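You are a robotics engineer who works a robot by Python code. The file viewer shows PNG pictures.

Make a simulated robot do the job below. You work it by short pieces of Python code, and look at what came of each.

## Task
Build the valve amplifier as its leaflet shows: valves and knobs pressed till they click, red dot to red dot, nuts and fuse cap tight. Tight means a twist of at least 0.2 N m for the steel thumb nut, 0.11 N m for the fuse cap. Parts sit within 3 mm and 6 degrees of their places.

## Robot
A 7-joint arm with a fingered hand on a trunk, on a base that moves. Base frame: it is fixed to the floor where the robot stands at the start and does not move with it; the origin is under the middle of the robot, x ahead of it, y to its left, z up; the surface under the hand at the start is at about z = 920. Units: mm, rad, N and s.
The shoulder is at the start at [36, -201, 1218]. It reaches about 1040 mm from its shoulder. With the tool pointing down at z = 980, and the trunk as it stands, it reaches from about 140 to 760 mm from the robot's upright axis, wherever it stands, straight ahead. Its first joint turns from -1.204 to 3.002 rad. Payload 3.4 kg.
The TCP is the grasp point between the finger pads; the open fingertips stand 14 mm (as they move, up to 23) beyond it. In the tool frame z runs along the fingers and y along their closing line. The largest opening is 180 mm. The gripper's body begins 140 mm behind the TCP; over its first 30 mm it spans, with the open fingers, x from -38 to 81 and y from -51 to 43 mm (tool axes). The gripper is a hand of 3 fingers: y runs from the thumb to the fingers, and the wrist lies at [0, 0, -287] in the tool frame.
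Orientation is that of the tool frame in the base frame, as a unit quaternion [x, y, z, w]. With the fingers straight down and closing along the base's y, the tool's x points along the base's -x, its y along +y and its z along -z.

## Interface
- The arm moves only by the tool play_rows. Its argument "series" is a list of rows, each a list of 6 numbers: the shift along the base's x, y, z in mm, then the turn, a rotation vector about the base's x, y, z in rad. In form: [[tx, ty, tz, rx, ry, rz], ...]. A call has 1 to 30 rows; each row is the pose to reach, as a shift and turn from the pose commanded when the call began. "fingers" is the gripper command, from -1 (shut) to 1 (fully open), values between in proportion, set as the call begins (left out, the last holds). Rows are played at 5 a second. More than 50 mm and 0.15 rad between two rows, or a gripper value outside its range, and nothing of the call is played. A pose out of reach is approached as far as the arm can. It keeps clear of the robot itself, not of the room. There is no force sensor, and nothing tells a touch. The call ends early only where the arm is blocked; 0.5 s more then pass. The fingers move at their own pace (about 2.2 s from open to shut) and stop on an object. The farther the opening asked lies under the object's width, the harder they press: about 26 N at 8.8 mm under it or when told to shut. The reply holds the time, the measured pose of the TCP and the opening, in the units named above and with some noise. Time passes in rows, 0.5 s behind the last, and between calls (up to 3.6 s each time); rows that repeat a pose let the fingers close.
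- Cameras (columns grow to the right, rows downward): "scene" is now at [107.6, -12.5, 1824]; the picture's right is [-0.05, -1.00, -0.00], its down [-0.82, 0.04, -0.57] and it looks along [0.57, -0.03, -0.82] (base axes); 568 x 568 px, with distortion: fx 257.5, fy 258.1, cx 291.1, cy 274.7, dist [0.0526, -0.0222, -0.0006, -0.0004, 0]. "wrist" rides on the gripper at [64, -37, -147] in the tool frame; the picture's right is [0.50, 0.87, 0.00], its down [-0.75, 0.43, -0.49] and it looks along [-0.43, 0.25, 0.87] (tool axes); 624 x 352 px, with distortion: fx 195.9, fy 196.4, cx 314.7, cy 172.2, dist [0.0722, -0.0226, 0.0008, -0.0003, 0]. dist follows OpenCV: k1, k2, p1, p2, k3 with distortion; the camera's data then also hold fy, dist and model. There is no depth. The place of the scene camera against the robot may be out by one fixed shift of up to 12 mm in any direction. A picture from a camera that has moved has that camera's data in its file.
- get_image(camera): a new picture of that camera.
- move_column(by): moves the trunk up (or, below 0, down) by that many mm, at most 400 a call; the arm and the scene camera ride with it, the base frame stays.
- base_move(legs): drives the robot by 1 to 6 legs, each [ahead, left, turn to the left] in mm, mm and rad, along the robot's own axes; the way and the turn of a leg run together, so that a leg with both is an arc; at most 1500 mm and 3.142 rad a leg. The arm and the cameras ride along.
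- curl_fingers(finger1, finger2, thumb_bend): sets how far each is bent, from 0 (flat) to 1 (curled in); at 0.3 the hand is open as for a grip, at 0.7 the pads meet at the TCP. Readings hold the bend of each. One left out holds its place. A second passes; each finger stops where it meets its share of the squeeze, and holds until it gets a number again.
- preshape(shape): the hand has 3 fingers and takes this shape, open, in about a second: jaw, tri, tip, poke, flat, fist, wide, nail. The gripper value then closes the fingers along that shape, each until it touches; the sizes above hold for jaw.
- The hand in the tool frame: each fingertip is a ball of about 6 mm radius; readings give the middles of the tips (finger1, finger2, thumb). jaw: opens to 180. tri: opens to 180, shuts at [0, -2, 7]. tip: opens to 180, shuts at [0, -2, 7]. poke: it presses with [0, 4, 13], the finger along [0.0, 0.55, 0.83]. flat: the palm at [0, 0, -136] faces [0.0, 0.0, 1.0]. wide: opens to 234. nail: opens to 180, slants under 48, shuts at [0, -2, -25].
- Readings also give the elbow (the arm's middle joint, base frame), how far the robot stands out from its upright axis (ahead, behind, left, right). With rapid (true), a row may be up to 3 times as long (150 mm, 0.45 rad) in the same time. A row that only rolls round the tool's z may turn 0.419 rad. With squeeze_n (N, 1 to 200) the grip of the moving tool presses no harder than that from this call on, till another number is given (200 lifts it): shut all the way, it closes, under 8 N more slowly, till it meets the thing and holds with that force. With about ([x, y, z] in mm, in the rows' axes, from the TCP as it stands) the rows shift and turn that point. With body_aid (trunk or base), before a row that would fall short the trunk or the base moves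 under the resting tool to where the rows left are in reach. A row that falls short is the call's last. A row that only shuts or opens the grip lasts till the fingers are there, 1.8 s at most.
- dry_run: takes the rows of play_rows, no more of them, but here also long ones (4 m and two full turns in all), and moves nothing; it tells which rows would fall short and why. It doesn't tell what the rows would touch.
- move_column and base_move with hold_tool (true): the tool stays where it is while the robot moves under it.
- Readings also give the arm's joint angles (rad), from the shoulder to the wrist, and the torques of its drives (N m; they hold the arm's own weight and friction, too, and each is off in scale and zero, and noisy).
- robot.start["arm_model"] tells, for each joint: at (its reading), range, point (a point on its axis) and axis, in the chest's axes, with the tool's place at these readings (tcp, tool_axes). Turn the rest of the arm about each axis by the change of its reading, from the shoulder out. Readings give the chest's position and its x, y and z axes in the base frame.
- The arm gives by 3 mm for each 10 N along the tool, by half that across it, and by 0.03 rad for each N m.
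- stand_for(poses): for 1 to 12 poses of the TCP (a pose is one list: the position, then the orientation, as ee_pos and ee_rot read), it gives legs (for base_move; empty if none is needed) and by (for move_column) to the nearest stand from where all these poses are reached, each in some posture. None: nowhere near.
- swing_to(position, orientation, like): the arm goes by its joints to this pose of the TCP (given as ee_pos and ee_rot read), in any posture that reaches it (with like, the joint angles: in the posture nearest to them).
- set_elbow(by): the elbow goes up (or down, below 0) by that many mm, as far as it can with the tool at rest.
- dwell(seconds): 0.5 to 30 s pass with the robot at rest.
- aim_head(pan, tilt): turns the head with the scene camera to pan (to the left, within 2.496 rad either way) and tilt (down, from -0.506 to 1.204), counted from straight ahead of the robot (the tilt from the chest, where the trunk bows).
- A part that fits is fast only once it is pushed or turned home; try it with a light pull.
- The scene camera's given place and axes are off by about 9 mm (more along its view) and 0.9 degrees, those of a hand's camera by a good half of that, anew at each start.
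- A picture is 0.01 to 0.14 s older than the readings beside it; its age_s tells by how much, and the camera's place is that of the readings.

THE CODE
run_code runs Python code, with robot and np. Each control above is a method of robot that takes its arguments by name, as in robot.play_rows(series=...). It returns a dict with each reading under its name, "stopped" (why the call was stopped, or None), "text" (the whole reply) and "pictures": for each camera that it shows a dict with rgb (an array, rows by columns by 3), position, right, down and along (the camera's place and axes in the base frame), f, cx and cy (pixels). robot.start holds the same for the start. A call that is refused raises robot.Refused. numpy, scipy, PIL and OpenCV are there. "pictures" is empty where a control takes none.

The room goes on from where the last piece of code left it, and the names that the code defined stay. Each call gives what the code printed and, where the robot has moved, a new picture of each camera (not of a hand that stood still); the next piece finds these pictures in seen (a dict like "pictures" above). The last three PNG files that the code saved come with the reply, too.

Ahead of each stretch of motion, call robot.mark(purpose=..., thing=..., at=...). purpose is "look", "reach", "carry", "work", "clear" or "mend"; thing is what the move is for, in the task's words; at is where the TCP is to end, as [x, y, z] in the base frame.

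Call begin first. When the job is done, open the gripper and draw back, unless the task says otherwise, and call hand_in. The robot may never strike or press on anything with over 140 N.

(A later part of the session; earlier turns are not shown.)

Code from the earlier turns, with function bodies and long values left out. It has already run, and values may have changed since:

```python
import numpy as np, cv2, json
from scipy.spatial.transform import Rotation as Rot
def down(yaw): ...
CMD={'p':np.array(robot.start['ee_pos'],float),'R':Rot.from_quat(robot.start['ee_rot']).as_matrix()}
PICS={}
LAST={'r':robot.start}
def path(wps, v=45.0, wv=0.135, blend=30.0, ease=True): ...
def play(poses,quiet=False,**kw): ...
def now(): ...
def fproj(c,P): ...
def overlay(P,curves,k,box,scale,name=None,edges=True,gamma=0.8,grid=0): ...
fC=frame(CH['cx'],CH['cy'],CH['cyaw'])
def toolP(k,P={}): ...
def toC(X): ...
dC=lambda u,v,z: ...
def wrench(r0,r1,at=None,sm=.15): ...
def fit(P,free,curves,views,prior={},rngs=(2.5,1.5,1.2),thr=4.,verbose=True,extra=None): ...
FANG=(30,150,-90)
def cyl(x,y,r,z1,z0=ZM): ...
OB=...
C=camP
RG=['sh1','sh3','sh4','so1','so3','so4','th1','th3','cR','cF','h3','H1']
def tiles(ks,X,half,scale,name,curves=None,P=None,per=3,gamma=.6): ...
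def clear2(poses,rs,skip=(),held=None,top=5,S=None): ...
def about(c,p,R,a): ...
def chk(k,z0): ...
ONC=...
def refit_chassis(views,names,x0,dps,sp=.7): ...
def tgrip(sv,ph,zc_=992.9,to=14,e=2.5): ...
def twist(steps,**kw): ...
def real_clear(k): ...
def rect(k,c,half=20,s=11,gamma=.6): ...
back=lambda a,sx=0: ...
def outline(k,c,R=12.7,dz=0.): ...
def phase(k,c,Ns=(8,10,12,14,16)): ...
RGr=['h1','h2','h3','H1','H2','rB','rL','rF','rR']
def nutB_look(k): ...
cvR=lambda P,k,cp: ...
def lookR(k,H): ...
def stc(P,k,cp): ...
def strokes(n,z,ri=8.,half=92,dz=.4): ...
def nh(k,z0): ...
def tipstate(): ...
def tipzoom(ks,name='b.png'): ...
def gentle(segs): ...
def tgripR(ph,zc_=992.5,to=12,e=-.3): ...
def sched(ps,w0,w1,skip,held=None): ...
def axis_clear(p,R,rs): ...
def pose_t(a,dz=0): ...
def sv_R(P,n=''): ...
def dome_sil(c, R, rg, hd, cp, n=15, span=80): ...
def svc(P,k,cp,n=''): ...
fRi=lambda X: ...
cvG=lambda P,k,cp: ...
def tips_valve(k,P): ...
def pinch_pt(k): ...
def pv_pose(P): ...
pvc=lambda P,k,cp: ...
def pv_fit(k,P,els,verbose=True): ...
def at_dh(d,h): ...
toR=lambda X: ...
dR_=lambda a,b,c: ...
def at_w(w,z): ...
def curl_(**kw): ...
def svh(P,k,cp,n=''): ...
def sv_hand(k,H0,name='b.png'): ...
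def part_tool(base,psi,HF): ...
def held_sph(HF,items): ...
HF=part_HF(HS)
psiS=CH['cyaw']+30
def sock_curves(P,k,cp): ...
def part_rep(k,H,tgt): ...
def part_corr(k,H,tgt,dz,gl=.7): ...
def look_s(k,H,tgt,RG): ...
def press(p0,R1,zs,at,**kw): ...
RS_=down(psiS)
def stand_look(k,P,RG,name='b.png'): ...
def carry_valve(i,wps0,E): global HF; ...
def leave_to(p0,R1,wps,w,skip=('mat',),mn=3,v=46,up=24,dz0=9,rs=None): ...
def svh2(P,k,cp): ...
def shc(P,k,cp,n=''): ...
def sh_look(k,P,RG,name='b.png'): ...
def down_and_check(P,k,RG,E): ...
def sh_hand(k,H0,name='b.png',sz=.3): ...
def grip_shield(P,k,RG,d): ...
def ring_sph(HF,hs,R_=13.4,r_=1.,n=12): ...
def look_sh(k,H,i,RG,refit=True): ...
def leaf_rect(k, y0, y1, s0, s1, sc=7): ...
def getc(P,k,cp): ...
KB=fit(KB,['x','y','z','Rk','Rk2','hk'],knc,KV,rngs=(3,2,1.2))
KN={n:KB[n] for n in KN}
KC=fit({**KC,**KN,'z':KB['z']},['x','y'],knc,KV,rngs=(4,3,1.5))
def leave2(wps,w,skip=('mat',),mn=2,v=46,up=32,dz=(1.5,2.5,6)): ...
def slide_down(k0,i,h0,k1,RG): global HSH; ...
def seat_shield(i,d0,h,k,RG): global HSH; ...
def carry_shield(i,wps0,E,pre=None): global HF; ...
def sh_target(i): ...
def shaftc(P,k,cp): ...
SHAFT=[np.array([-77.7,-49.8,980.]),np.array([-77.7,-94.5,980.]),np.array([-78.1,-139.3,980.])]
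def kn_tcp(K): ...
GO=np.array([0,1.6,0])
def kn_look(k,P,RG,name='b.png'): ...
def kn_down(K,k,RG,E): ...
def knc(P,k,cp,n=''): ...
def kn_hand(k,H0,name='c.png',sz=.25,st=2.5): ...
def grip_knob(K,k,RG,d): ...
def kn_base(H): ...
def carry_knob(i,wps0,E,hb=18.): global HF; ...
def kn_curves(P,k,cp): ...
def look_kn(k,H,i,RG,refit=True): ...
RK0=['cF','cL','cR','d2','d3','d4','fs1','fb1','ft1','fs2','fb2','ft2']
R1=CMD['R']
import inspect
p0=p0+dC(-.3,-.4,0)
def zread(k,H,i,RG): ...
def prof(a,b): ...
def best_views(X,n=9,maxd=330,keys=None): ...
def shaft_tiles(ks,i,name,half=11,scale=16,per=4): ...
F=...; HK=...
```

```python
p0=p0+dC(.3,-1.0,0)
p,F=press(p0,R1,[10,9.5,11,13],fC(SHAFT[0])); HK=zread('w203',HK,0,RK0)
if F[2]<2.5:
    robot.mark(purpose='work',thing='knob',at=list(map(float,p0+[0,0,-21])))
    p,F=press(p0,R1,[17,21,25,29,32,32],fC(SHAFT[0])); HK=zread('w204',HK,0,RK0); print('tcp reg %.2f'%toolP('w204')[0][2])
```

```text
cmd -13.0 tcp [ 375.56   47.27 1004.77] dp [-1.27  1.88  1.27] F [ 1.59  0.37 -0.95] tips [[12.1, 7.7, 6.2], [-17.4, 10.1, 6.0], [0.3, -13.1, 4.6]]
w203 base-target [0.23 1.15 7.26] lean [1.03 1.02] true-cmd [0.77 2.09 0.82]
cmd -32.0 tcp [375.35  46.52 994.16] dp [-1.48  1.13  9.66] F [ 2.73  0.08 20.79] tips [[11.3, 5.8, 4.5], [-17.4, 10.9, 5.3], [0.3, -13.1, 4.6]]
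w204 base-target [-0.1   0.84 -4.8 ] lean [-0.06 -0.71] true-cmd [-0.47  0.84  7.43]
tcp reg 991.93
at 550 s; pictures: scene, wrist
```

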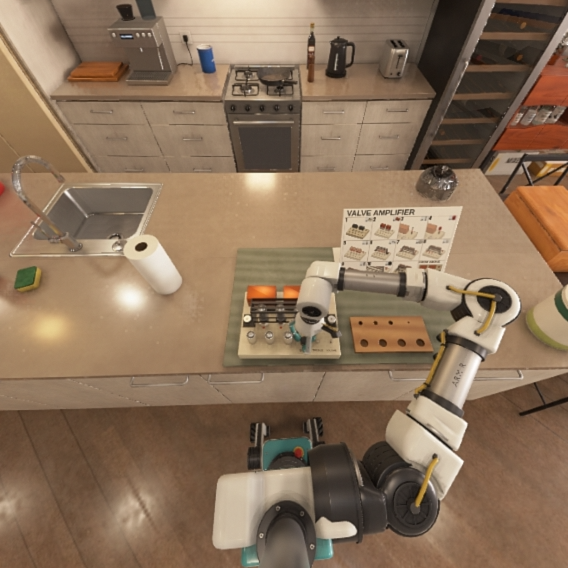

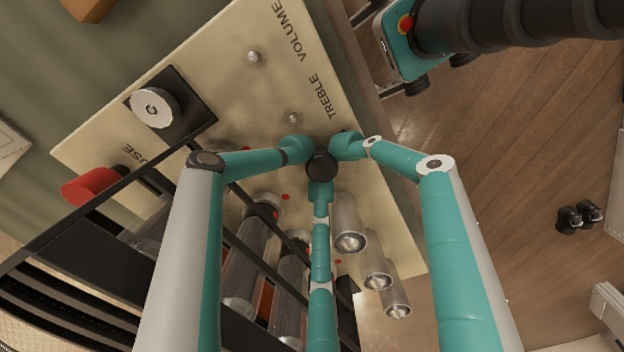

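```python
p,F=press(p0,R1,[27,23,21.5],fC(SHAFT[0])); HK=zread('w205',HK,0,RK0); print('tcp reg %.2f'%toolP('w205')[0][2])
dz=float(np.clip((F[2]+4.2)/2.35,0,3)); print(dz)
p,F=press(p0,R1,[21.5-dz],fC(SHAFT[0])); HK=zread('w206',HK,0,RK0); print('tcp reg %.2f'%toolP('w206')[0][2])
```

```text
cmd -21.5 tcp [378.01  46.08 996.99] dp [1.17 0.69 1.99] F [2.61 1.53 0.46] tips [[12.1, 6.5, 6.5], [-17.4, 10.9, 5.3], [0.3, -13.1, 4.6]]
w205 base-target [ 0.92  1.12 -1.27] lean [ 0.95 -0.09] true-cmd [1.28 1.72 0.57]
tcp reg 995.57
1.9821639667300113
cmd -19.5 tcp [378.12  46.05 997.28] dp [1.29 0.66 0.3 ] F [ 1.48  1.73 -3.19] tips [[12.0, 7.3, 6.0], [-17.4, 10.9, 5.3], [0.3, -13.1, 4.6]]
w206 base-target [ 0.84  1.   -1.06] lean [ 1.61 -0.12] true-cmd [ 1.36  1.66 -1.13]
tcp reg 995.85
at 551 s; pictures: scene, wrist
```

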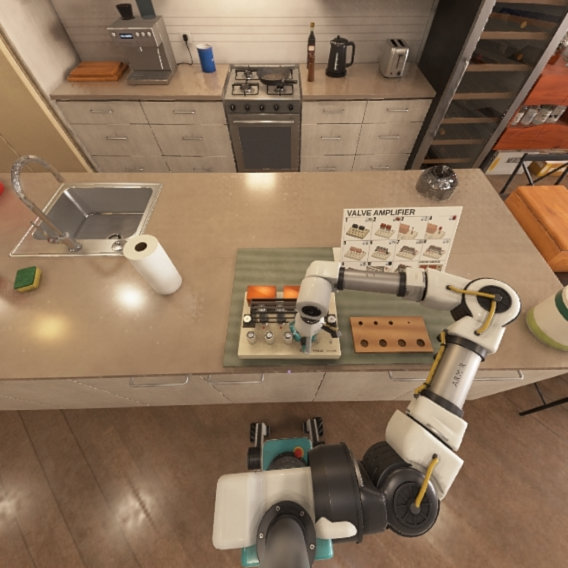

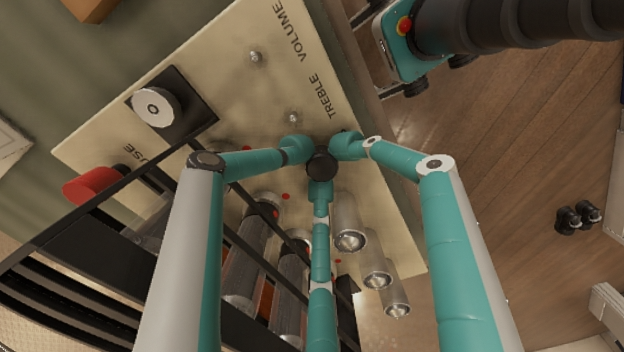

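```python
p,F=press(p0,R1,[18.85],fC(SHAFT[0])); HK=zread('w207',HK,0,RK0); print('tcp reg %.2f'%toolP('w207')[0][2])
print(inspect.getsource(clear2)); print(OB.keys()); print(RG if 'RG' in globals() else None, RGr if 'RGr' in globals() else None); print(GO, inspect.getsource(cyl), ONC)
```

```text
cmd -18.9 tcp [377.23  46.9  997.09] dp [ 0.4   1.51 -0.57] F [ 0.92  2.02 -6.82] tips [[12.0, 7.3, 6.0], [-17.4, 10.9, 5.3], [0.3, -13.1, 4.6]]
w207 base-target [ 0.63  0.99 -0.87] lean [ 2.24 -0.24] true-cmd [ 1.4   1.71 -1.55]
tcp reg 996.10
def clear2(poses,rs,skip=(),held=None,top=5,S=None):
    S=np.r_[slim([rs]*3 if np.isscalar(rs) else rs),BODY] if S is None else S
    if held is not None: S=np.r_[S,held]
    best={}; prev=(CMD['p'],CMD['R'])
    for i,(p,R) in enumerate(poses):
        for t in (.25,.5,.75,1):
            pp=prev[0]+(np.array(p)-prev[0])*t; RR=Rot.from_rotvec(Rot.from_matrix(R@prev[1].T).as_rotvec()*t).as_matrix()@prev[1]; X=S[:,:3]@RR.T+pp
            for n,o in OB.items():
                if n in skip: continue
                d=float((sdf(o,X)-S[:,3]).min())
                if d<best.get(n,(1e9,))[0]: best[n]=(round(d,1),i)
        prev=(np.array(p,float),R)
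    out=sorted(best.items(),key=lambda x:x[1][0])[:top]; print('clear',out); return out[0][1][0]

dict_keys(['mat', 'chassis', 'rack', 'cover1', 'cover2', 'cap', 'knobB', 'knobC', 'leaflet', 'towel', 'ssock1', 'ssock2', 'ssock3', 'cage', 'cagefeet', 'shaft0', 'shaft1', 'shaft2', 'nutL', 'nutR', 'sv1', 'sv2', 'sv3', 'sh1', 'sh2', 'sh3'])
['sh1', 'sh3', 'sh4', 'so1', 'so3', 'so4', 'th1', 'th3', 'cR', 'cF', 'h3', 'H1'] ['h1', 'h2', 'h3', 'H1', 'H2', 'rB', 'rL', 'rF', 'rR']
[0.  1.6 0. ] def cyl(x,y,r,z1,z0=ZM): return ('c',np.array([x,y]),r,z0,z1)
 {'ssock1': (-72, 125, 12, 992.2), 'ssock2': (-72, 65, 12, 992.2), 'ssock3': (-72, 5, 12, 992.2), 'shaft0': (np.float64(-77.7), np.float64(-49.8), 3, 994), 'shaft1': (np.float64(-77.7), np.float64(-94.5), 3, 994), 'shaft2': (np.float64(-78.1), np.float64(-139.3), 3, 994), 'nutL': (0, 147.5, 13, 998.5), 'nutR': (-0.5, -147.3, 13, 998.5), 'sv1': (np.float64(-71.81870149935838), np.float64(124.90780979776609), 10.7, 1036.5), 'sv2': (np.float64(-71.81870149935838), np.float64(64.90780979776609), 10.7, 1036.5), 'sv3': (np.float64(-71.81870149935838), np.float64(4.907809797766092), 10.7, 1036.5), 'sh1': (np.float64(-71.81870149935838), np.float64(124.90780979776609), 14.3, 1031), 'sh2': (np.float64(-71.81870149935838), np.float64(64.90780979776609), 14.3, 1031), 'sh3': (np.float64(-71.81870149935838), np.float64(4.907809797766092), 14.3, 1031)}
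at 551 s; pictures: scene, wrist
```

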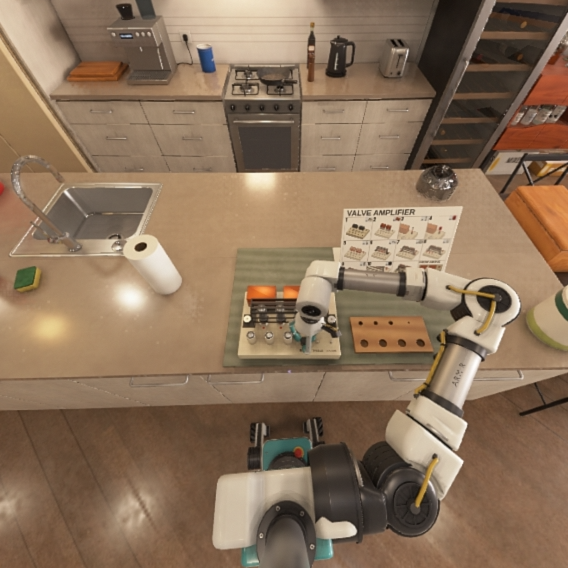

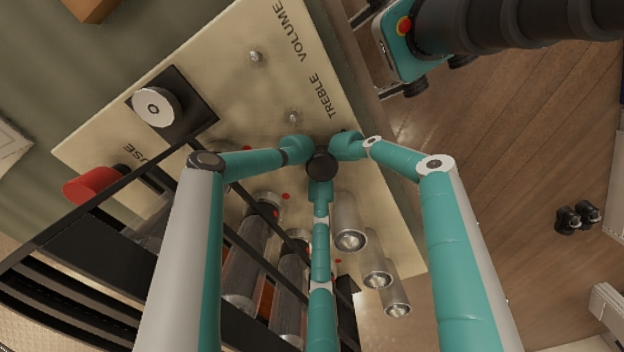

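```python
pn=p0-[0,0,22.5]+[1.3,1.5,1.]
keep=dict(CMD); CMD['p']=pn
for w_ in (27,32,36,40): print(w_,end=' '); clear2([(pn,R1),(pn+[0,0,30],R1),(pn+[0,0,60],R1)],w_/2+6,skip=('mat','shaft0'),top=4)
CMD.update(keep)
print(toC(CMD['p']), toC(np.array([KB['x'],KB['y'],930])), toC(np.array([KC['x'],KC['y'],930])), OB['rack'], psiS)
```

```text
27 clear [('chassis', (1.6, 0)), ('sh3', (2.7, 0)), ('sv3', (6.1, 0)), ('shaft1', (10.9, 0))]
32 clear [('chassis', (1.5, 0)), ('sh3', (2.4, 0)), ('sv3', (5.9, 0)), ('shaft1', (10.3, 0))]
36 clear [('chassis', (1.5, 0)), ('sh3', (2.3, 0)), ('sv3', (5.8, 0)), ('shaft1', (10.1, 0))]
40 clear [('chassis', (1.4, 0)), ('sh3', (2.2, 0)), ('sv3', (5.8, 0)), ('shaft1', (9.9, 0))]
[-80.06 -55.86 997.65] [ -44.48 -539.58  930.  ] [-113.19 -506.4   930.  ] ('b', array([ 403.71, -260.43]), -2.8315062003475613, 65, 133, 930.0, 945.6) 26.063280456070796
at 551 s; pictures: none, as the robot has not moved
```

```python
def kn_leave(i,K,zneutral,w=38):
    robot.mark(purpose='clear',thing='knob',at=list(map(float,CMD['p']+[0,0,45])))
    play([(p0-[0,0,zneutral],R1)],quiet=True,squeeze_n=8)
    ONC['kn%d'%i]=(SHAFT[i][0]+.7,SHAFT[i][1]+1.1,13.7,1000.5); o=ONC['kn%d'%i]; OB['kn%d'%i]=cyl(*fC([o[0],o[1],0])[:2],o[2],o[3]); OB.pop('shaft%d'%i,None)
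tK=kn_tcp(KB); print(tK)
wps=[(fC([-88,-85,1048]),RS_),(fC([-88,-200,1045]),RS_),(fC([-70,-420,1015]),RS_),(tK+[-3,12,45],RS_),(tK+[0,-1,20],RS_)]
keep=dict(CMD); CMD['p']=p0-[0,0,16.5]
ps=path([(p0-[0,0,22.5]+[0,0,32],RS_)]+wps,v=46,blend=18); print(len(ps)); clear2(ps,25,skip=('mat',),top=6); CMD.update(keep)
print(Rot.from_matrix(RS_@R1.T).as_rotvec(degrees=True))
```

```text
[ 379.82 -441.08  948.8 ]
13
clear [('sh3', (2.8, 0)), ('sv3', (6.1, 0)), ('shaft0', (10.0, 0)), ('knobB', (10.2, 12)), ('shaft1', (10.7, 0)), ('chassis', (12.5, 0))]
[-1.05 -0.77 -0.  ]
at 551 s; pictures: none, as the robot has not moved
```

```python
kn_leave(0,KB,22.5)
robot.mark(purpose='reach',thing='knob',at=list(map(float,tK)))
r=leave2(wps,38,skip=('mat','kn0'),dz=(0,1.5,6))
KB={**KN,**KB}; KB=kn_look('w208',KB,RGr)
```

```text
13
clear [('sh3', (2.8, 0)), ('sv3', (6.1, 0)), ('knobB', (10.2, 12)), ('shaft1', (10.7, 0)), ('chassis', (12.5, 0))]
t 557.4 stop None tcp [ 380.99 -440.42  970.61] dp [1.17 1.66 1.81] drot [ 0.13  0.17 -0.28] w 36.8 bend [0.62, 0.61, 0.62]
   tips [[21.8, 12.8, 8.3], [-21.2, 13.3, 7.1], [0.2, -25.3, 7.7]] q [2.028, 1.651, -1.85, 1.606, -1.602, 1.7, 1.08] tau [8.5, -9.65, 10.93, 0.41, 0.88, -0.14, -0.03] roll [1.92, -4.014]
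n 117 mad px 0.16 w208_0=-0.84(0.34) w208_1=-0.59(0.26) w208_2=-1.08(0.40) w208_3=-0.03(0.06) w208_4=-0.10(0.08) w208_5=0.14(0.07)
n 56 mad px 0.24 x=379.07(0.07) y=-439.50(0.07)
tips radius [24.13 24.38 27.12] below top [-13.1  -14.29 -13.61]
part-tcp [-1.08  1.51] want [-0.7   1.44] true-cmd [0.33 1.06 0.73]
at 557 s; pictures: scene, wrist, b.png
```

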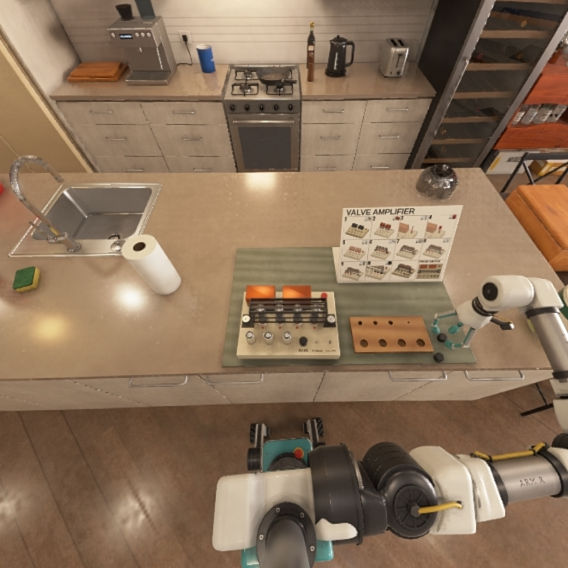

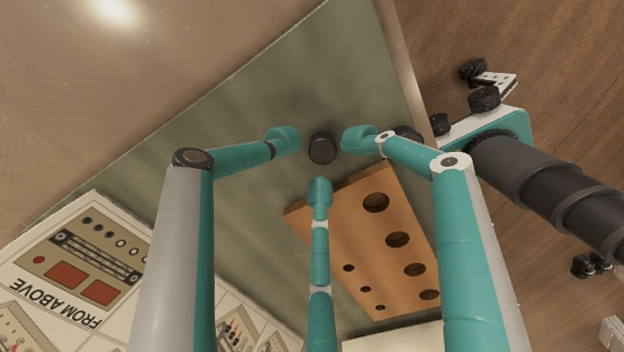

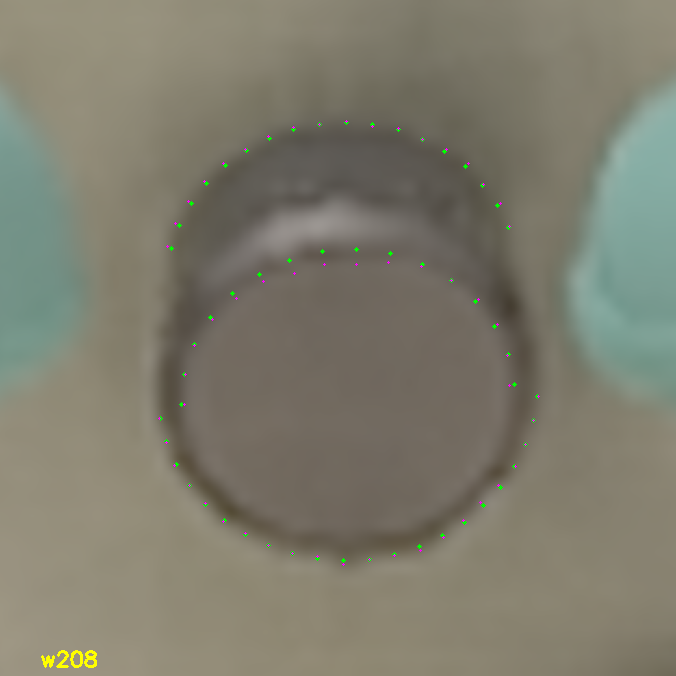

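```python
KB,d=kn_down(KB,'w209',RGr,np.array([-.4,1.2,-.6])); print(d)
assert np.hypot(*d)<3
HK=grip_knob(KB,'w210',RGr,d); HK=kn_hand('w210',{**HK,'rx':0,'ry':0},st=.7); print(HK)
```

```text
t 558.7 stop None tcp [ 381.29 -439.91  950.64] dp [1.12 2.23 1.24] drot [ 0.18  0.21 -0.18] w 36.8 bend [0.62, 0.61, 0.62]
   tips [[21.8, 12.8, 8.3], [-21.2, 13.3, 7.1], [0.2, -25.3, 7.7]] q [1.997, 1.656, -1.868, 1.611, -1.602, 1.651, 1.08] tau [8.05, -9.1, 10.46, 0.57, 0.78, -0.24, -0.03] roll [1.92, -4.014]
n 112 mad px 0.17 w209_0=-1.27(0.33) w209_1=-1.12(0.27) w209_2=-0.19(0.36) w209_3=-0.01(0.06) w209_4=-0.05(0.07) w209_5=0.08(0.07)
n 49 mad px 0.29 x=379.35(0.07) y=-439.77(0.07)
tips radius [24.56 24.35 26.7 ] below top [5.93 4.78 5.51]
part-tcp [-0.67  1.26] want [-0.7   1.44] true-cmd [-0.15  1.1   1.06]
[ 0.03 -0.18]
t 560.6 stop None tcp [ 381.67 -440.21  950.37] dp [1.48 2.06 0.97] drot [ 0.18  0.18 -0.18] w 22.4 bend [0.65, 0.65, 0.65]
   tips [[15.0, 9.5, 6.8], [-16.4, 9.1, 6.6], [0.6, -13.3, 6.1]] q [1.995, 1.655, -1.868, 1.609, -1.602, 1.649, 1.08] tau [8.77, -9.08, 10.65, 0.48, 0.78, -0.16, -0.03] roll [1.92, -4.014]
n 107 mad px 0.16 w210_0=-1.68(0.35) w210_1=-1.21(0.28) w210_2=0.16(0.38) w210_3=-0.09(0.06) w210_4=-0.10(0.07) w210_5=0.01(0.07)
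n 32 mad px 0.50 x=1.87(0.15) y=3.04(0.11) z=-2.10(0.24) rx=-1.60(0.82) ry=0.14(0.92)
n 32 mad px 0.41 x=1.77(0.15) y=2.89(0.11) z=-1.83(0.24) rx=-0.89(0.53) ry=0.14(0.57)
{'Rk': 13.536538672976118, 'Rk2': 13.703327236268988, 'hk': 18.04633493239181, 'Rt': 11.75, 'dt': 2.7, 'x': 1.768425071017705, 'y': 2.8926619536833837, 'z': -1.8261627167285204, 'rx': -0.8908729617244673, 'ry': 0.14031086316619693}
at 561 s; pictures: scene, wrist, b.png, c.png
```

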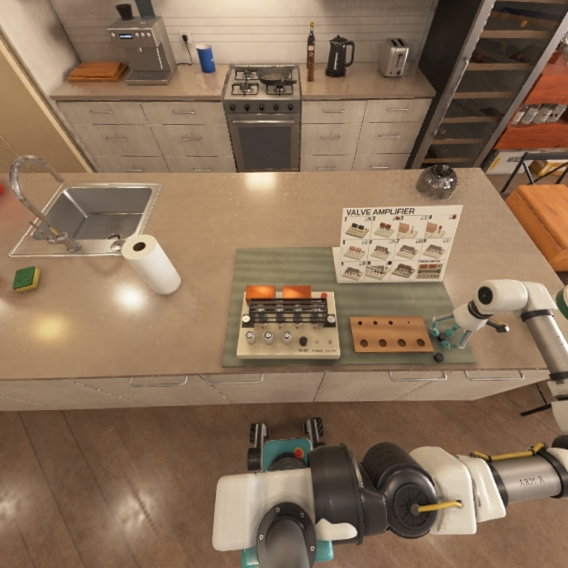

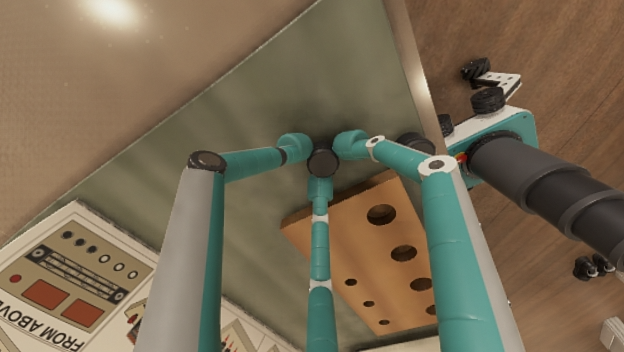

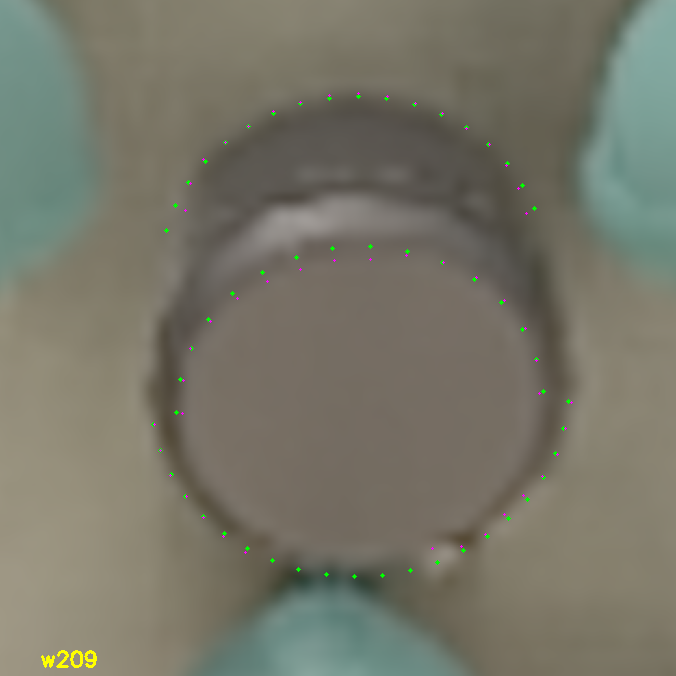

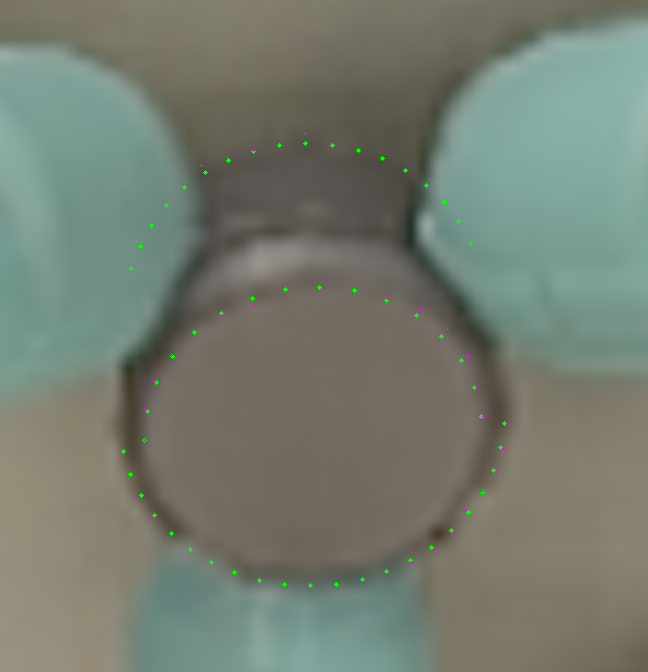

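```python
OB.pop('knobB'); p_=CMD['p'].copy()
r=carry_knob(1,lambda RH:[(p_+[-1,2,40],RS_),(fC([-65,-330,1020]),RH),(fC([-86,-190,1036]),RH)],np.array([1.0,.3,0]),hb=17.); rfree=r
RK1=['cF','cL','cR','d2','d3','d4','fs2','fb2','ft2']
HK=look_kn('w211',HK,1,RK1)
```

```text
15
clear [('shaft1', (3.2, 13)), ('cage', (15.1, 14)), ('chassis', (17.0, 13)), ('kn0', (17.1, 13)), ('shaft2', (19.5, 10))]
t 564.7 stop None tcp [ 376.      4.67 1017.07] dp [0.38 1.73 0.24] drot [ 0.14 -0.09 -0.19] w 22.4 bend [0.66, 0.65, 0.66]
   tips [[14.0, 8.8, 6.2], [-16.0, 9.3, 6.3], [0.6, -13.3, 6.1]] q [2.068, 0.855, -1.881, 2.103, -1.293, 1.445, 2.307] tau [18.26, -3.56, 9.32, -1.58, 0.8, -0.1, -0.06] roll [0.698, -5.236]
n 114 mad px 0.31 w211_0=1.52(0.11) w211_1=0.72(0.08) w211_2=-1.53(0.24) w211_3=0.39(0.07) w211_4=-0.10(0.14) w211_5=0.13(0.03)
{'d2': 0.22, 'd3': -0.15, 'd4': -0.06, 'cF': -0.16, 'cL': -0.09, 'cR': 0.04, 'fs2L': -0.04, 'fs2R': -0.93, 'fb2': 0.45, 'ft2': 0.5}
n 37 mad px 0.31 x=2.78(0.14) y=2.72(0.11) z=-1.83(0.23) rx=-1.66(0.72) ry=-1.28(0.59)
w211 base-target [ 2.68  2.76 15.76] lean [-1.77 -0.58] true-cmd [ 1.9   2.45 -1.29]
at 565 s; pictures: scene, wrist, a.png, b.png
```

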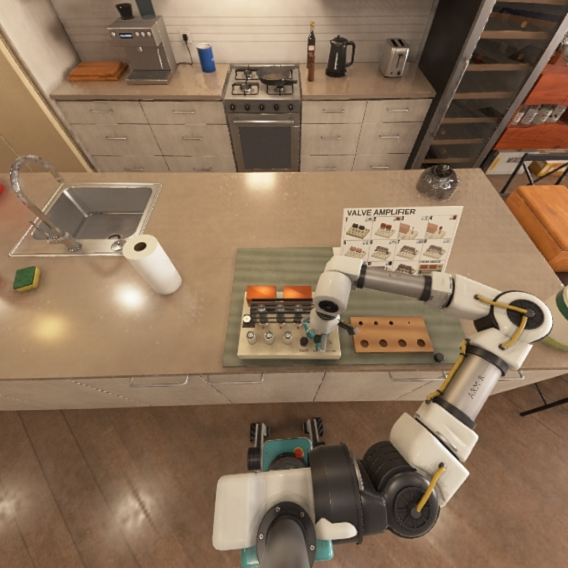

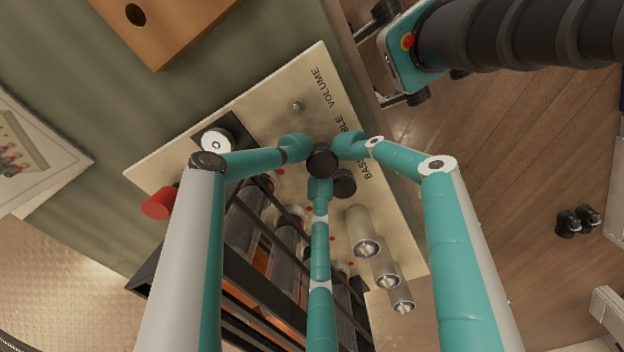

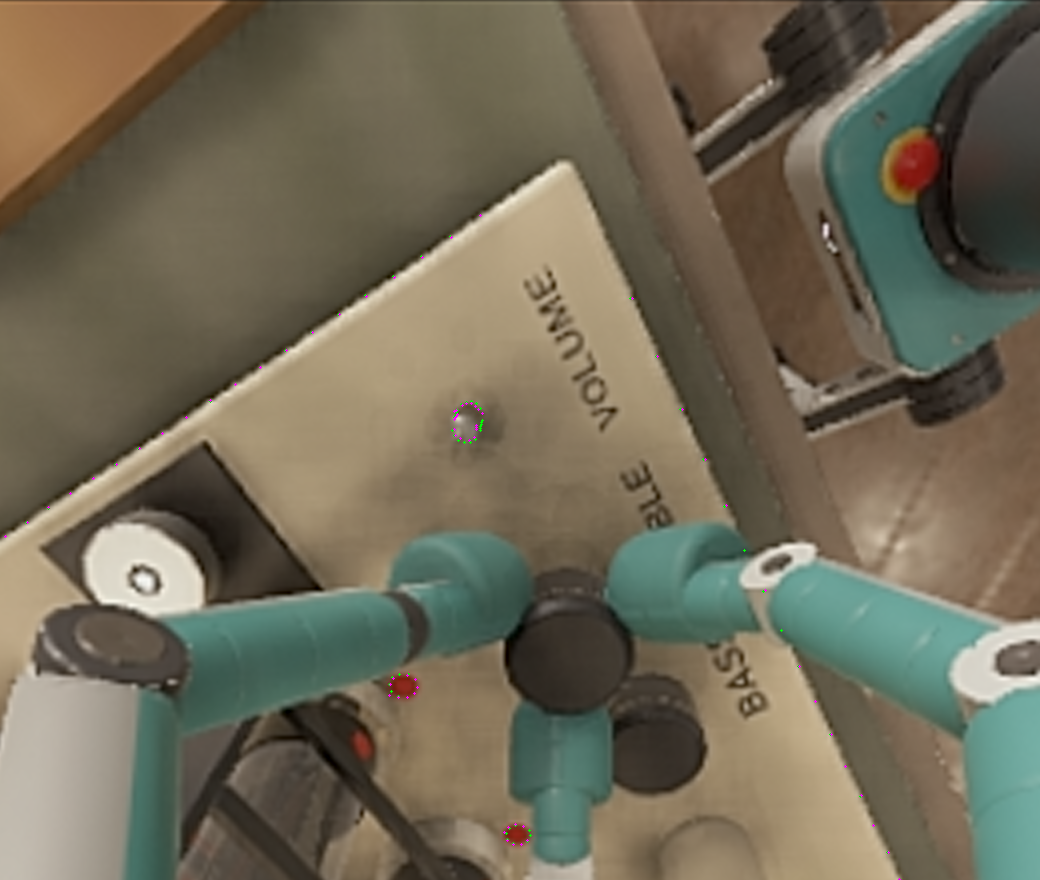

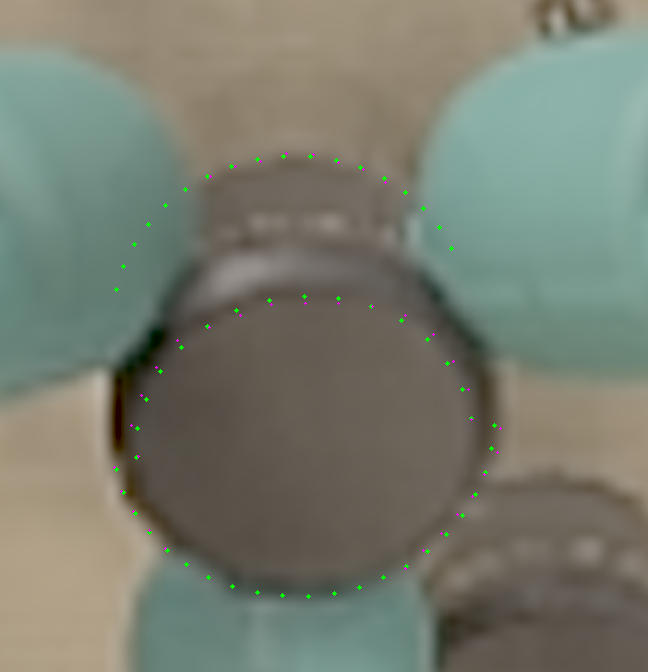

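```python
PA={**KN,**dict(zip('xyz',fC(SHAFT[0]+[0,0,18.05])))}
mk=PICS['w211']['mask'].copy(); uu=fproj(C('w211'),np.array([toolP('w211')[0]-[0,0,5]]))[0]; yy,xx=np.mgrid[:352,:624]
PICS['w211']['mask']=np.asarray(mk).astype(bool)|(np.hypot(xx-322,yy-163)<18)
q=fit(PA,['x','y'],knc,['w211'],rngs=(3,2,1.2)); print('knob A rel shaft0',toC(np.array([q['x'],q['y'],q['z']]))-SHAFT[0]); PICS['w211']['mask']=mk
overlay(q,knc,'w211',(315,155,375,215),11,'c.png',gamma=.5)
p0,R1=CMD['p']+dC(-2.1,-1.7,0),CMD['R']
robot.mark(purpose='work',thing='knob',at=list(map(float,p0+[0,0,-17])))
p,F=press(p0,R1,[0,1.5,3,3],fC(SHAFT[1])); HK=zread('w212',HK,1,RK1)
```

```text
n 31 mad px 0.23 x=380.27(0.11) y=51.27(0.11)
knob A rel shaft0 [ 0.67  0.04 18.05]
cmd -3.0 tcp [ 373.94    3.   1015.79] dp [0.54 1.61 1.97] F [-0.24 -0.51  1.71] tips [[14.0, 8.8, 6.2], [-16.0, 9.3, 6.3], [0.6, -13.3, 6.1]]
w212 base-target [ 1.18  1.03 13.75] lean [-2.7  -0.62] true-cmd [ 2.37  2.36 -0.37]
at 566 s; pictures: scene, wrist, c.png
```

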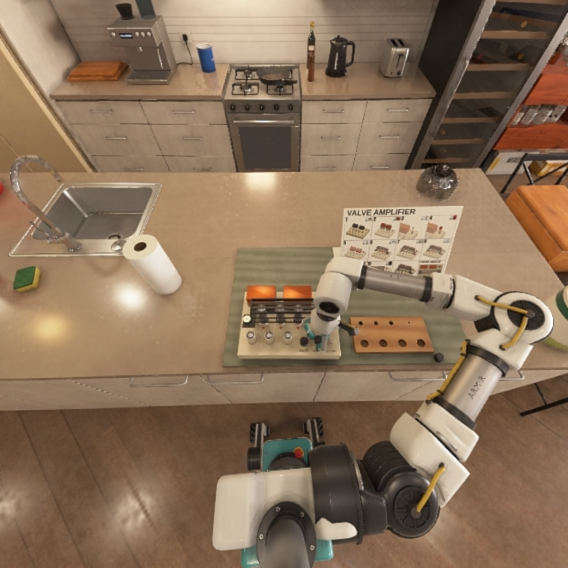

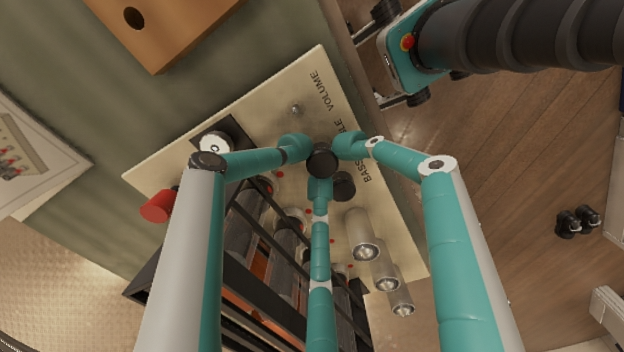

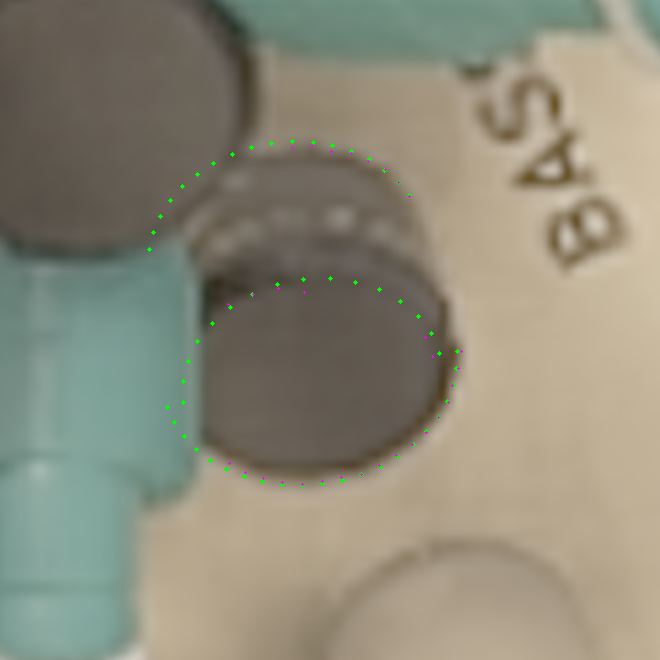

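```python
p0=p0+dC(-.6,-.2,0)
p,F=press(p0,R1,[4,6,8.5,9.5],fC(SHAFT[1])); HK=zread('w213',HK,1,RK1)
```

```text
cmd -9.5 tcp [ 373.83    2.33 1009.94] dp [1.03 1.1  2.62] F [ 0.35 -0.66  5.83] tips [[13.0, 8.9, 6.6], [-16.0, 9.3, 6.3], [0.6, -13.3, 6.1]]
w213 base-target [-0.26  0.75  8.98] lean [-1.74 -1.06] true-cmd [1.54 1.85 1.23]
at 567 s; pictures: scene, wrist
```

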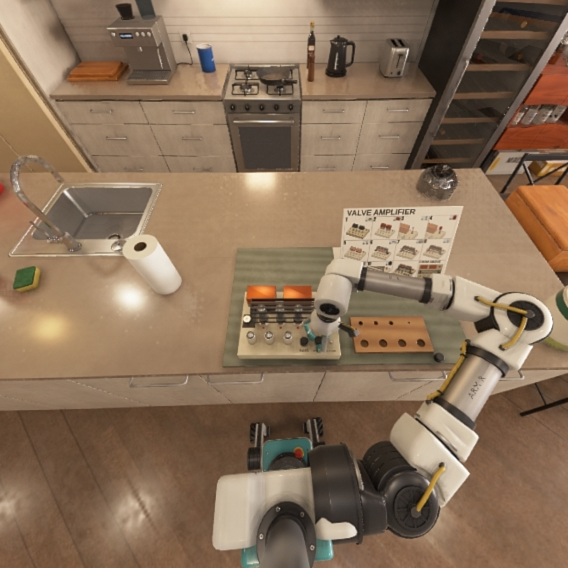

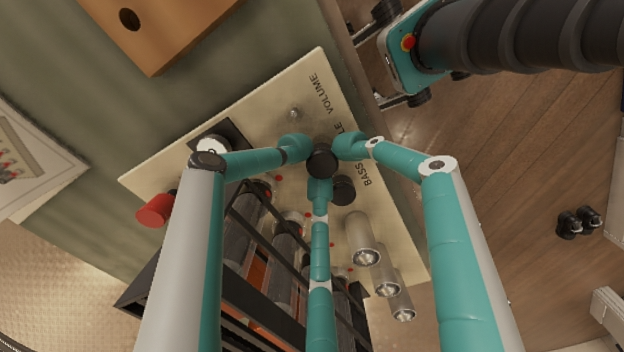

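```python
p0=p0+dC(.9,0,0)
p,F=press(p0,R1,[7,6.8,8.5,10],fC(SHAFT[1])); HK=zread('w214',HK,1,RK1)
```

```text
cmd -10.0 tcp [ 374.01    2.4  1010.21] dp [0.32 1.22 3.39] F [-1.13  1.17  7.26] tips [[13.6, 8.5, 5.9], [-14.9, 10.2, 6.6], [0.6, -13.3, 6.1]]
w214 base-target [0.61 0.9  8.28] lean [-1.58 -1.  ] true-cmd [1.53 1.89 0.97]
at 568 s; pictures: scene, wrist
```

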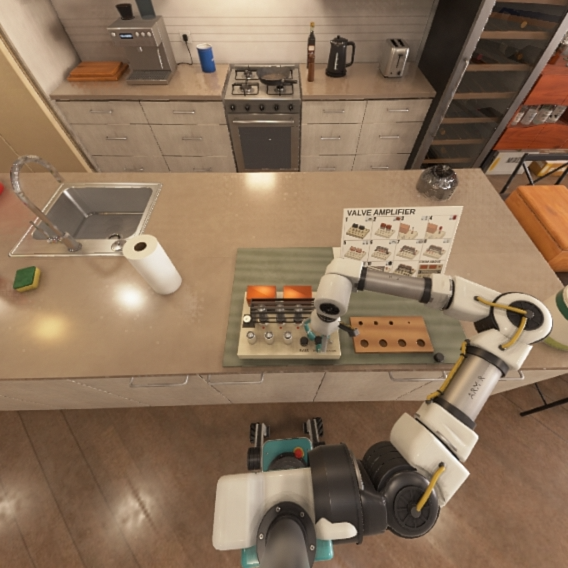

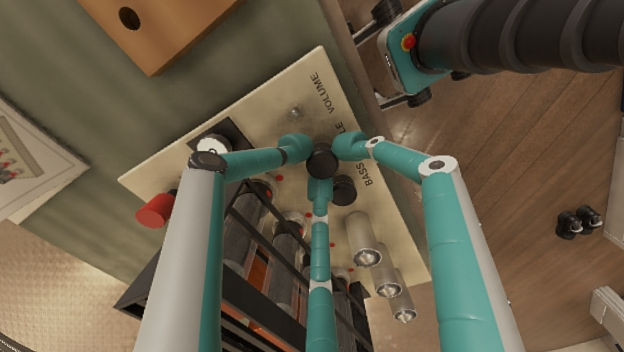

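```python
for k in ['w211','w212','w213','w214']:
    print(k,'reg',toC(toolP(k)[0]),'ee',toC(np.array(PICS[k]['read']['ee_pos'])),'cmd',toC(PICS[k]['cmd'][0]))
for k in ['w189','w190','w191','w195','w196','w1970','w1971','w1972','w202','w203','w205']:
    print(k,'reg',toC(toolP(k)[0]),'ee',toC(np.array(PICS[k]['read']['ee_pos'])),'cmd',toC(PICS[k]['cmd'][0]))
print(HK)
```

```text
w211 reg [ -76.62  -95.71 1015.54] ee [ -81.56  -97.05 1019.1 ] cmd [ -78.35  -98.28 1016.82]
w212 reg [ -78.25  -97.47 1013.45] ee [ -81.51  -97.84 1015.9 ] cmd [ -80.45  -99.98 1013.82]
w213 reg [ -79.64  -98.23 1008.55] ee [ -82.62  -99.12 1011.8 ] cmd [ -81.05 -100.18 1007.32]
w214 reg [ -78.76  -98.19 1007.8 ] ee [ -80.89  -99.51 1009.  ] cmd [ -80.15 -100.18 1006.82]
w189 reg [ -77.4   -53.11 1009.83] ee [ -78.66  -53.34 1009.4 ] cmd [ -78.46  -54.36 1007.5 ]
w190 reg [ -78.66  -52.07 1006.32] ee [ -80.08  -53.04 1006.3 ] cmd [ -80.06  -54.46 1005.5 ]
w191 reg [-78.61 -52.1  997.81] ee [-80.15 -53.45 997.  ] cmd [-80.36 -54.86 996.5 ]
w195 reg [ -79.05  -53.73 1015.62] ee [ -81.11  -54.11 1015.7 ] cmd [ -80.36  -54.86 1014.5 ]
w196 reg [ -78.86  -53.36 1004.25] ee [ -81.27  -54.73 1004.4 ] cmd [ -80.36  -54.86 1003.5 ]
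w1970 reg [ -79.06  -53.22 1002.68] ee [ -81.29  -53.02 1001.9 ] cmd [ -80.36  -54.86 1001.5 ]
w1971 reg [ -79.11  -53.28 1000.54] ee [ -80.85  -53.49 1000.3 ] cmd [-80.36 -54.86 999.5 ]
w1972 reg [-78.98 -53.36 998.41] ee [-81.3  -54.23 998.  ] cmd [-80.36 -54.86 997.5 ]
w202 reg [ -79.34  -52.64 1007.46] ee [ -81.16  -53.32 1007.7 ] cmd [ -80.36  -54.86 1003.5 ]
w203 reg [ -79.43  -53.72 1004.32] ee [ -81.69  -54.45 1003.6 ] cmd [ -80.06  -55.86 1003.5 ]
w205 reg [-78.9  -54.05 995.57] ee [-81.12 -55.42 996.9 ] cmd [-80.06 -55.86 995.  ]
{'Rk': 13.536538672976118, 'Rk2': 13.703327236268988, 'hk': 18.04633493239181, 'Rt': 11.75, 'dt': 2.7, 'x': 3.132629914157247, 'y': 3.0898349498042004, 'z': -1.58625879605432, 'rx': -1.2452027439663078, 'ry': -1.2854153129712393}
at 568 s; pictures: none, as the robot has not moved
```

```python
p0=p0+dC(.5,1.0,0)
p,F=press(p0,R1,[6.8,6.6,8,9.5],fC(SHAFT[1])); HK=zread('w215',HK,1,RK1)
if F[2]>3.5:
    cc=p0+R1@HF[0]
    def Pc(a,du,dv,z): p,R=about(cc,p0,R1,a); return p+dC(du,dv,-z),R
    r=play([Pc(-1,1.1,0,7.8),Pc(-2,.7,1.,7.8),Pc(-3,-.6,1.1,8),Pc(-2,-1.2,0,8),Pc(-1,-.6,-1.1,8.2),Pc(0,.7,-1.,8.2),Pc(0,.3,0,8.6),Pc(0,0,0,9.5)],quiet=True)
    F=wrench(rfree,r,fC(SHAFT[1]))[0]; print('after circle',F[:3],now()[0]); HK=zread('w216',HK,1,RK1)
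```

```text
cmd -9.5 tcp [ 374.17    2.47 1009.7 ] dp [-0.09  0.34  2.38] F [-0.19 -0.39  5.68] tips [[13.6, 8.5, 5.9], [-14.9, 10.2, 6.6], [0.6, -13.3, 6.1]]
w215 base-target [0.72 1.59 8.11] lean [-1.62 -0.91] true-cmd [1.26 1.59 0.28]
after circle [ 0.08 -0.53  2.04] [ 374.16    1.73 1010.24]
w216 base-target [0.89 1.24 8.33] lean [-1.14 -0.76] true-cmd [1.57 1.47 0.49]
at 571 s; pictures: scene, wrist
```

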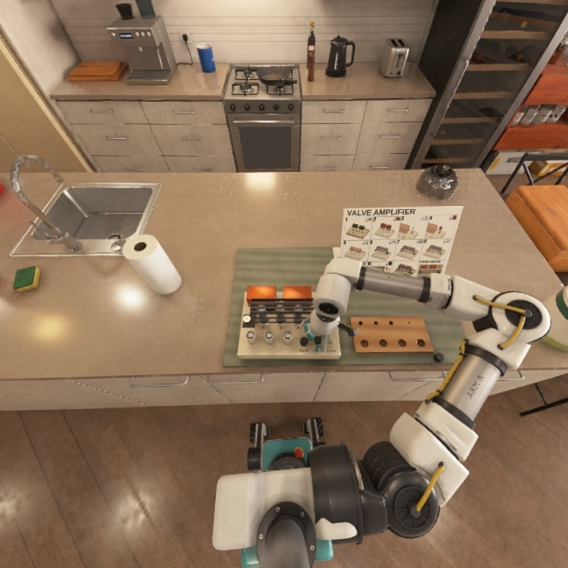

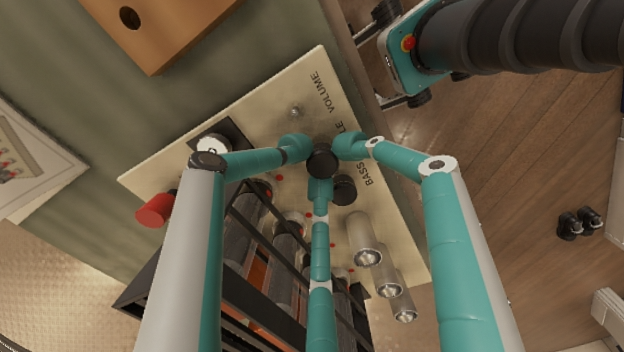

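```python
p,F=press(p0,R1,[11,12.2],fC(SHAFT[1])); HK=zread('w217',HK,1,RK1)
```

```text
cmd -12.2 tcp [ 374.8     3.68 1006.11] dp [0.54 1.54 1.48] F [ 0.21 -0.17  1.08] tips [[13.5, 9.2, 5.9], [-15.9, 8.7, 5.8], [-0.4, -13.9, 6.5]]
w217 base-target [1.26 1.57 4.4 ] lean [-0.77 -1.3 ] true-cmd [ 1.56  1.78 -0.77]
at 572 s; pictures: scene, wrist
```

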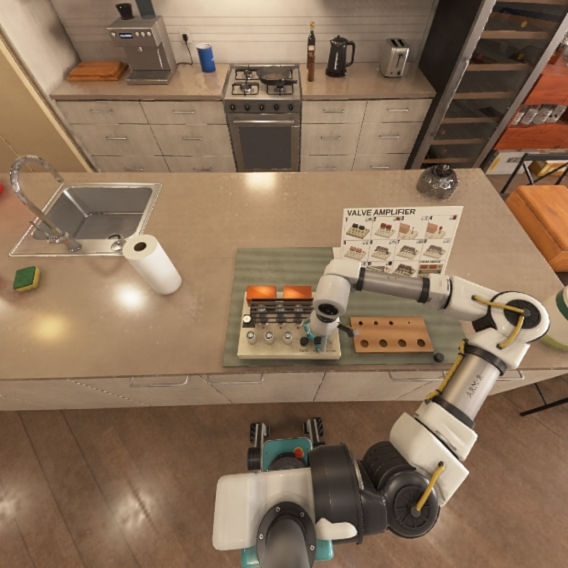

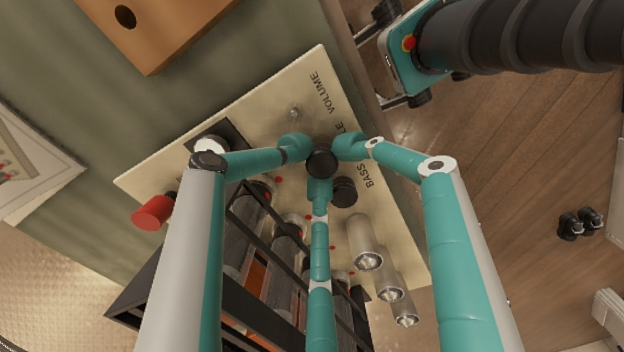

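```python
p,F=press(p0,R1,[15,18,21,25,29,30],fC(SHAFT[1]),fingers=-1,squeeze_n=28); HK=zread('w218',HK,1,RK1); print('tcp reg %.2f'%toolP('w218')[0][2])
assert F[2]>15
p,F=press(p0,R1,[25,21.5,20],fC(SHAFT[1])); HK=zread('w219',HK,1,RK1); print('tcp reg %.2f'%toolP('w219')[0][2])
```

```text
cmd -30.0 tcp [374.01   3.16 997.49] dp [-0.25  1.02 10.66] F [ 0.16 -4.24 22.52] tips [[13.2, 8.3, 4.4], [-15.9, 8.7, 5.8], [-0.2, -13.9, 4.6]]
w218 base-target [ 1.61  2.45 -4.62] lean [ 0.96 -0.1 ] true-cmd [1.61 2.24 7.77]
tcp reg 994.60
cmd -20.0 tcp [373.03   3.76 998.24] dp [-1.23  1.62  1.42] F [ 1.24  0.08 -0.34] tips [[12.8, 7.9, 5.2], [-15.9, 8.7, 5.8], [-0.2, -13.9, 4.6]]
w219 base-target [ 1.15  2.06 -3.9 ] lean [ 1.81 -0.18] true-cmd [ 1.82  1.94 -1.44]
tcp reg 995.38
at 574 s; pictures: scene, wrist
```

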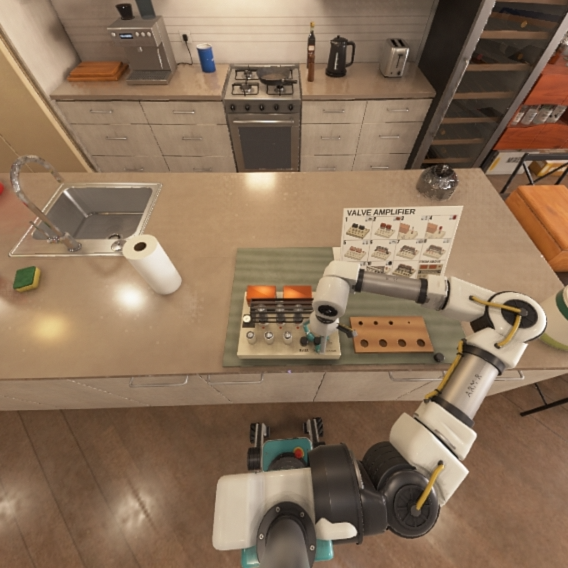

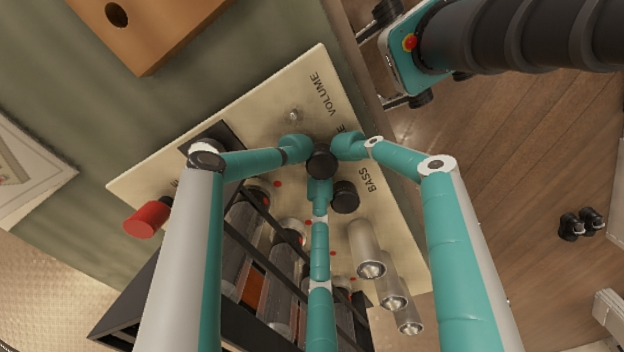

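```python
p,F=press(p0,R1,[19,18.3],fC(SHAFT[1])); HK=zread('w220',HK,1,RK1); print('tcp reg %.2f'%toolP('w220')[0][2])
```

```text
cmd -18.3 tcp [373.13   3.68 998.5 ] dp [-1.13  1.55 -0.03] F [ 1.87  0.5  -4.98] tips [[12.8, 7.9, 5.2], [-15.9, 8.7, 5.8], [-0.2, -13.9, 4.6]]
w220 base-target [ 1.1   1.86 -3.47] lean [ 1.25 -0.32] true-cmd [ 1.65  1.82 -2.68]
tcp reg 995.84
at 575 s; pictures: scene, wrist
```

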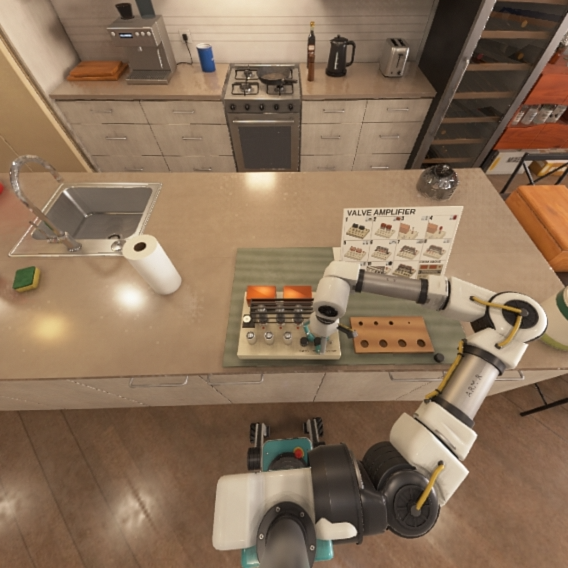

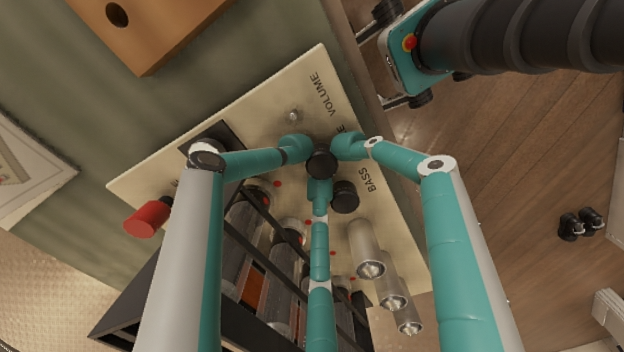

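```python
KC={**KN,**KC}; keep=dict(CMD)
print(np.degrees(np.arctan2(RS_[1,0],RS_[0,0])), np.allclose(RS_,down(psiS)), FANG)
for ps_ in (-10,0,10,psiS,40,50):
    Rq=down(ps_); t_=np.array([KC['x'],KC['y'],949.6])-Rq@GO; CMD['p'],CMD['R']=t_+[0,0,30],Rq
    print(ps_,end=' '); clear2([(t_,Rq)],25,skip=('mat',),top=3)
CMD.update(keep)
tiles(['w208','w209','w210'],np.array([[KC['x'],KC['y'],940]]),40,6,'a.png',curves=knc,P=KC,gamma=.7)
```

```text
-153.93671954392923 True (30, 150, -90)
-10 clear [('rack', (-2.8, 0)), ('knobC', (4.0, 0)), ('leaflet', (248.6, 0))]
0 clear [('rack', (-6.4, 0)), ('knobC', (4.0, 0)), ('leaflet', (252.7, 0))]
10 clear [('rack', (-6.9, 0)), ('knobC', (4.0, 0)), ('leaflet', (257.9, 0))]
26.063280456070796 clear [('rack', (-2.9, 0)), ('knobC', (4.0, 0)), ('leaflet', (268.4, 0))]
40 clear [('rack', (3.0, 0)), ('knobC', (4.0, 0)), ('leaflet', (259.9, 0))]
50 clear [('knobC', (4.0, 0)), ('rack', (7.7, 0)), ('leaflet', (253.8, 0))]
at 575 s; pictures: a.png
```

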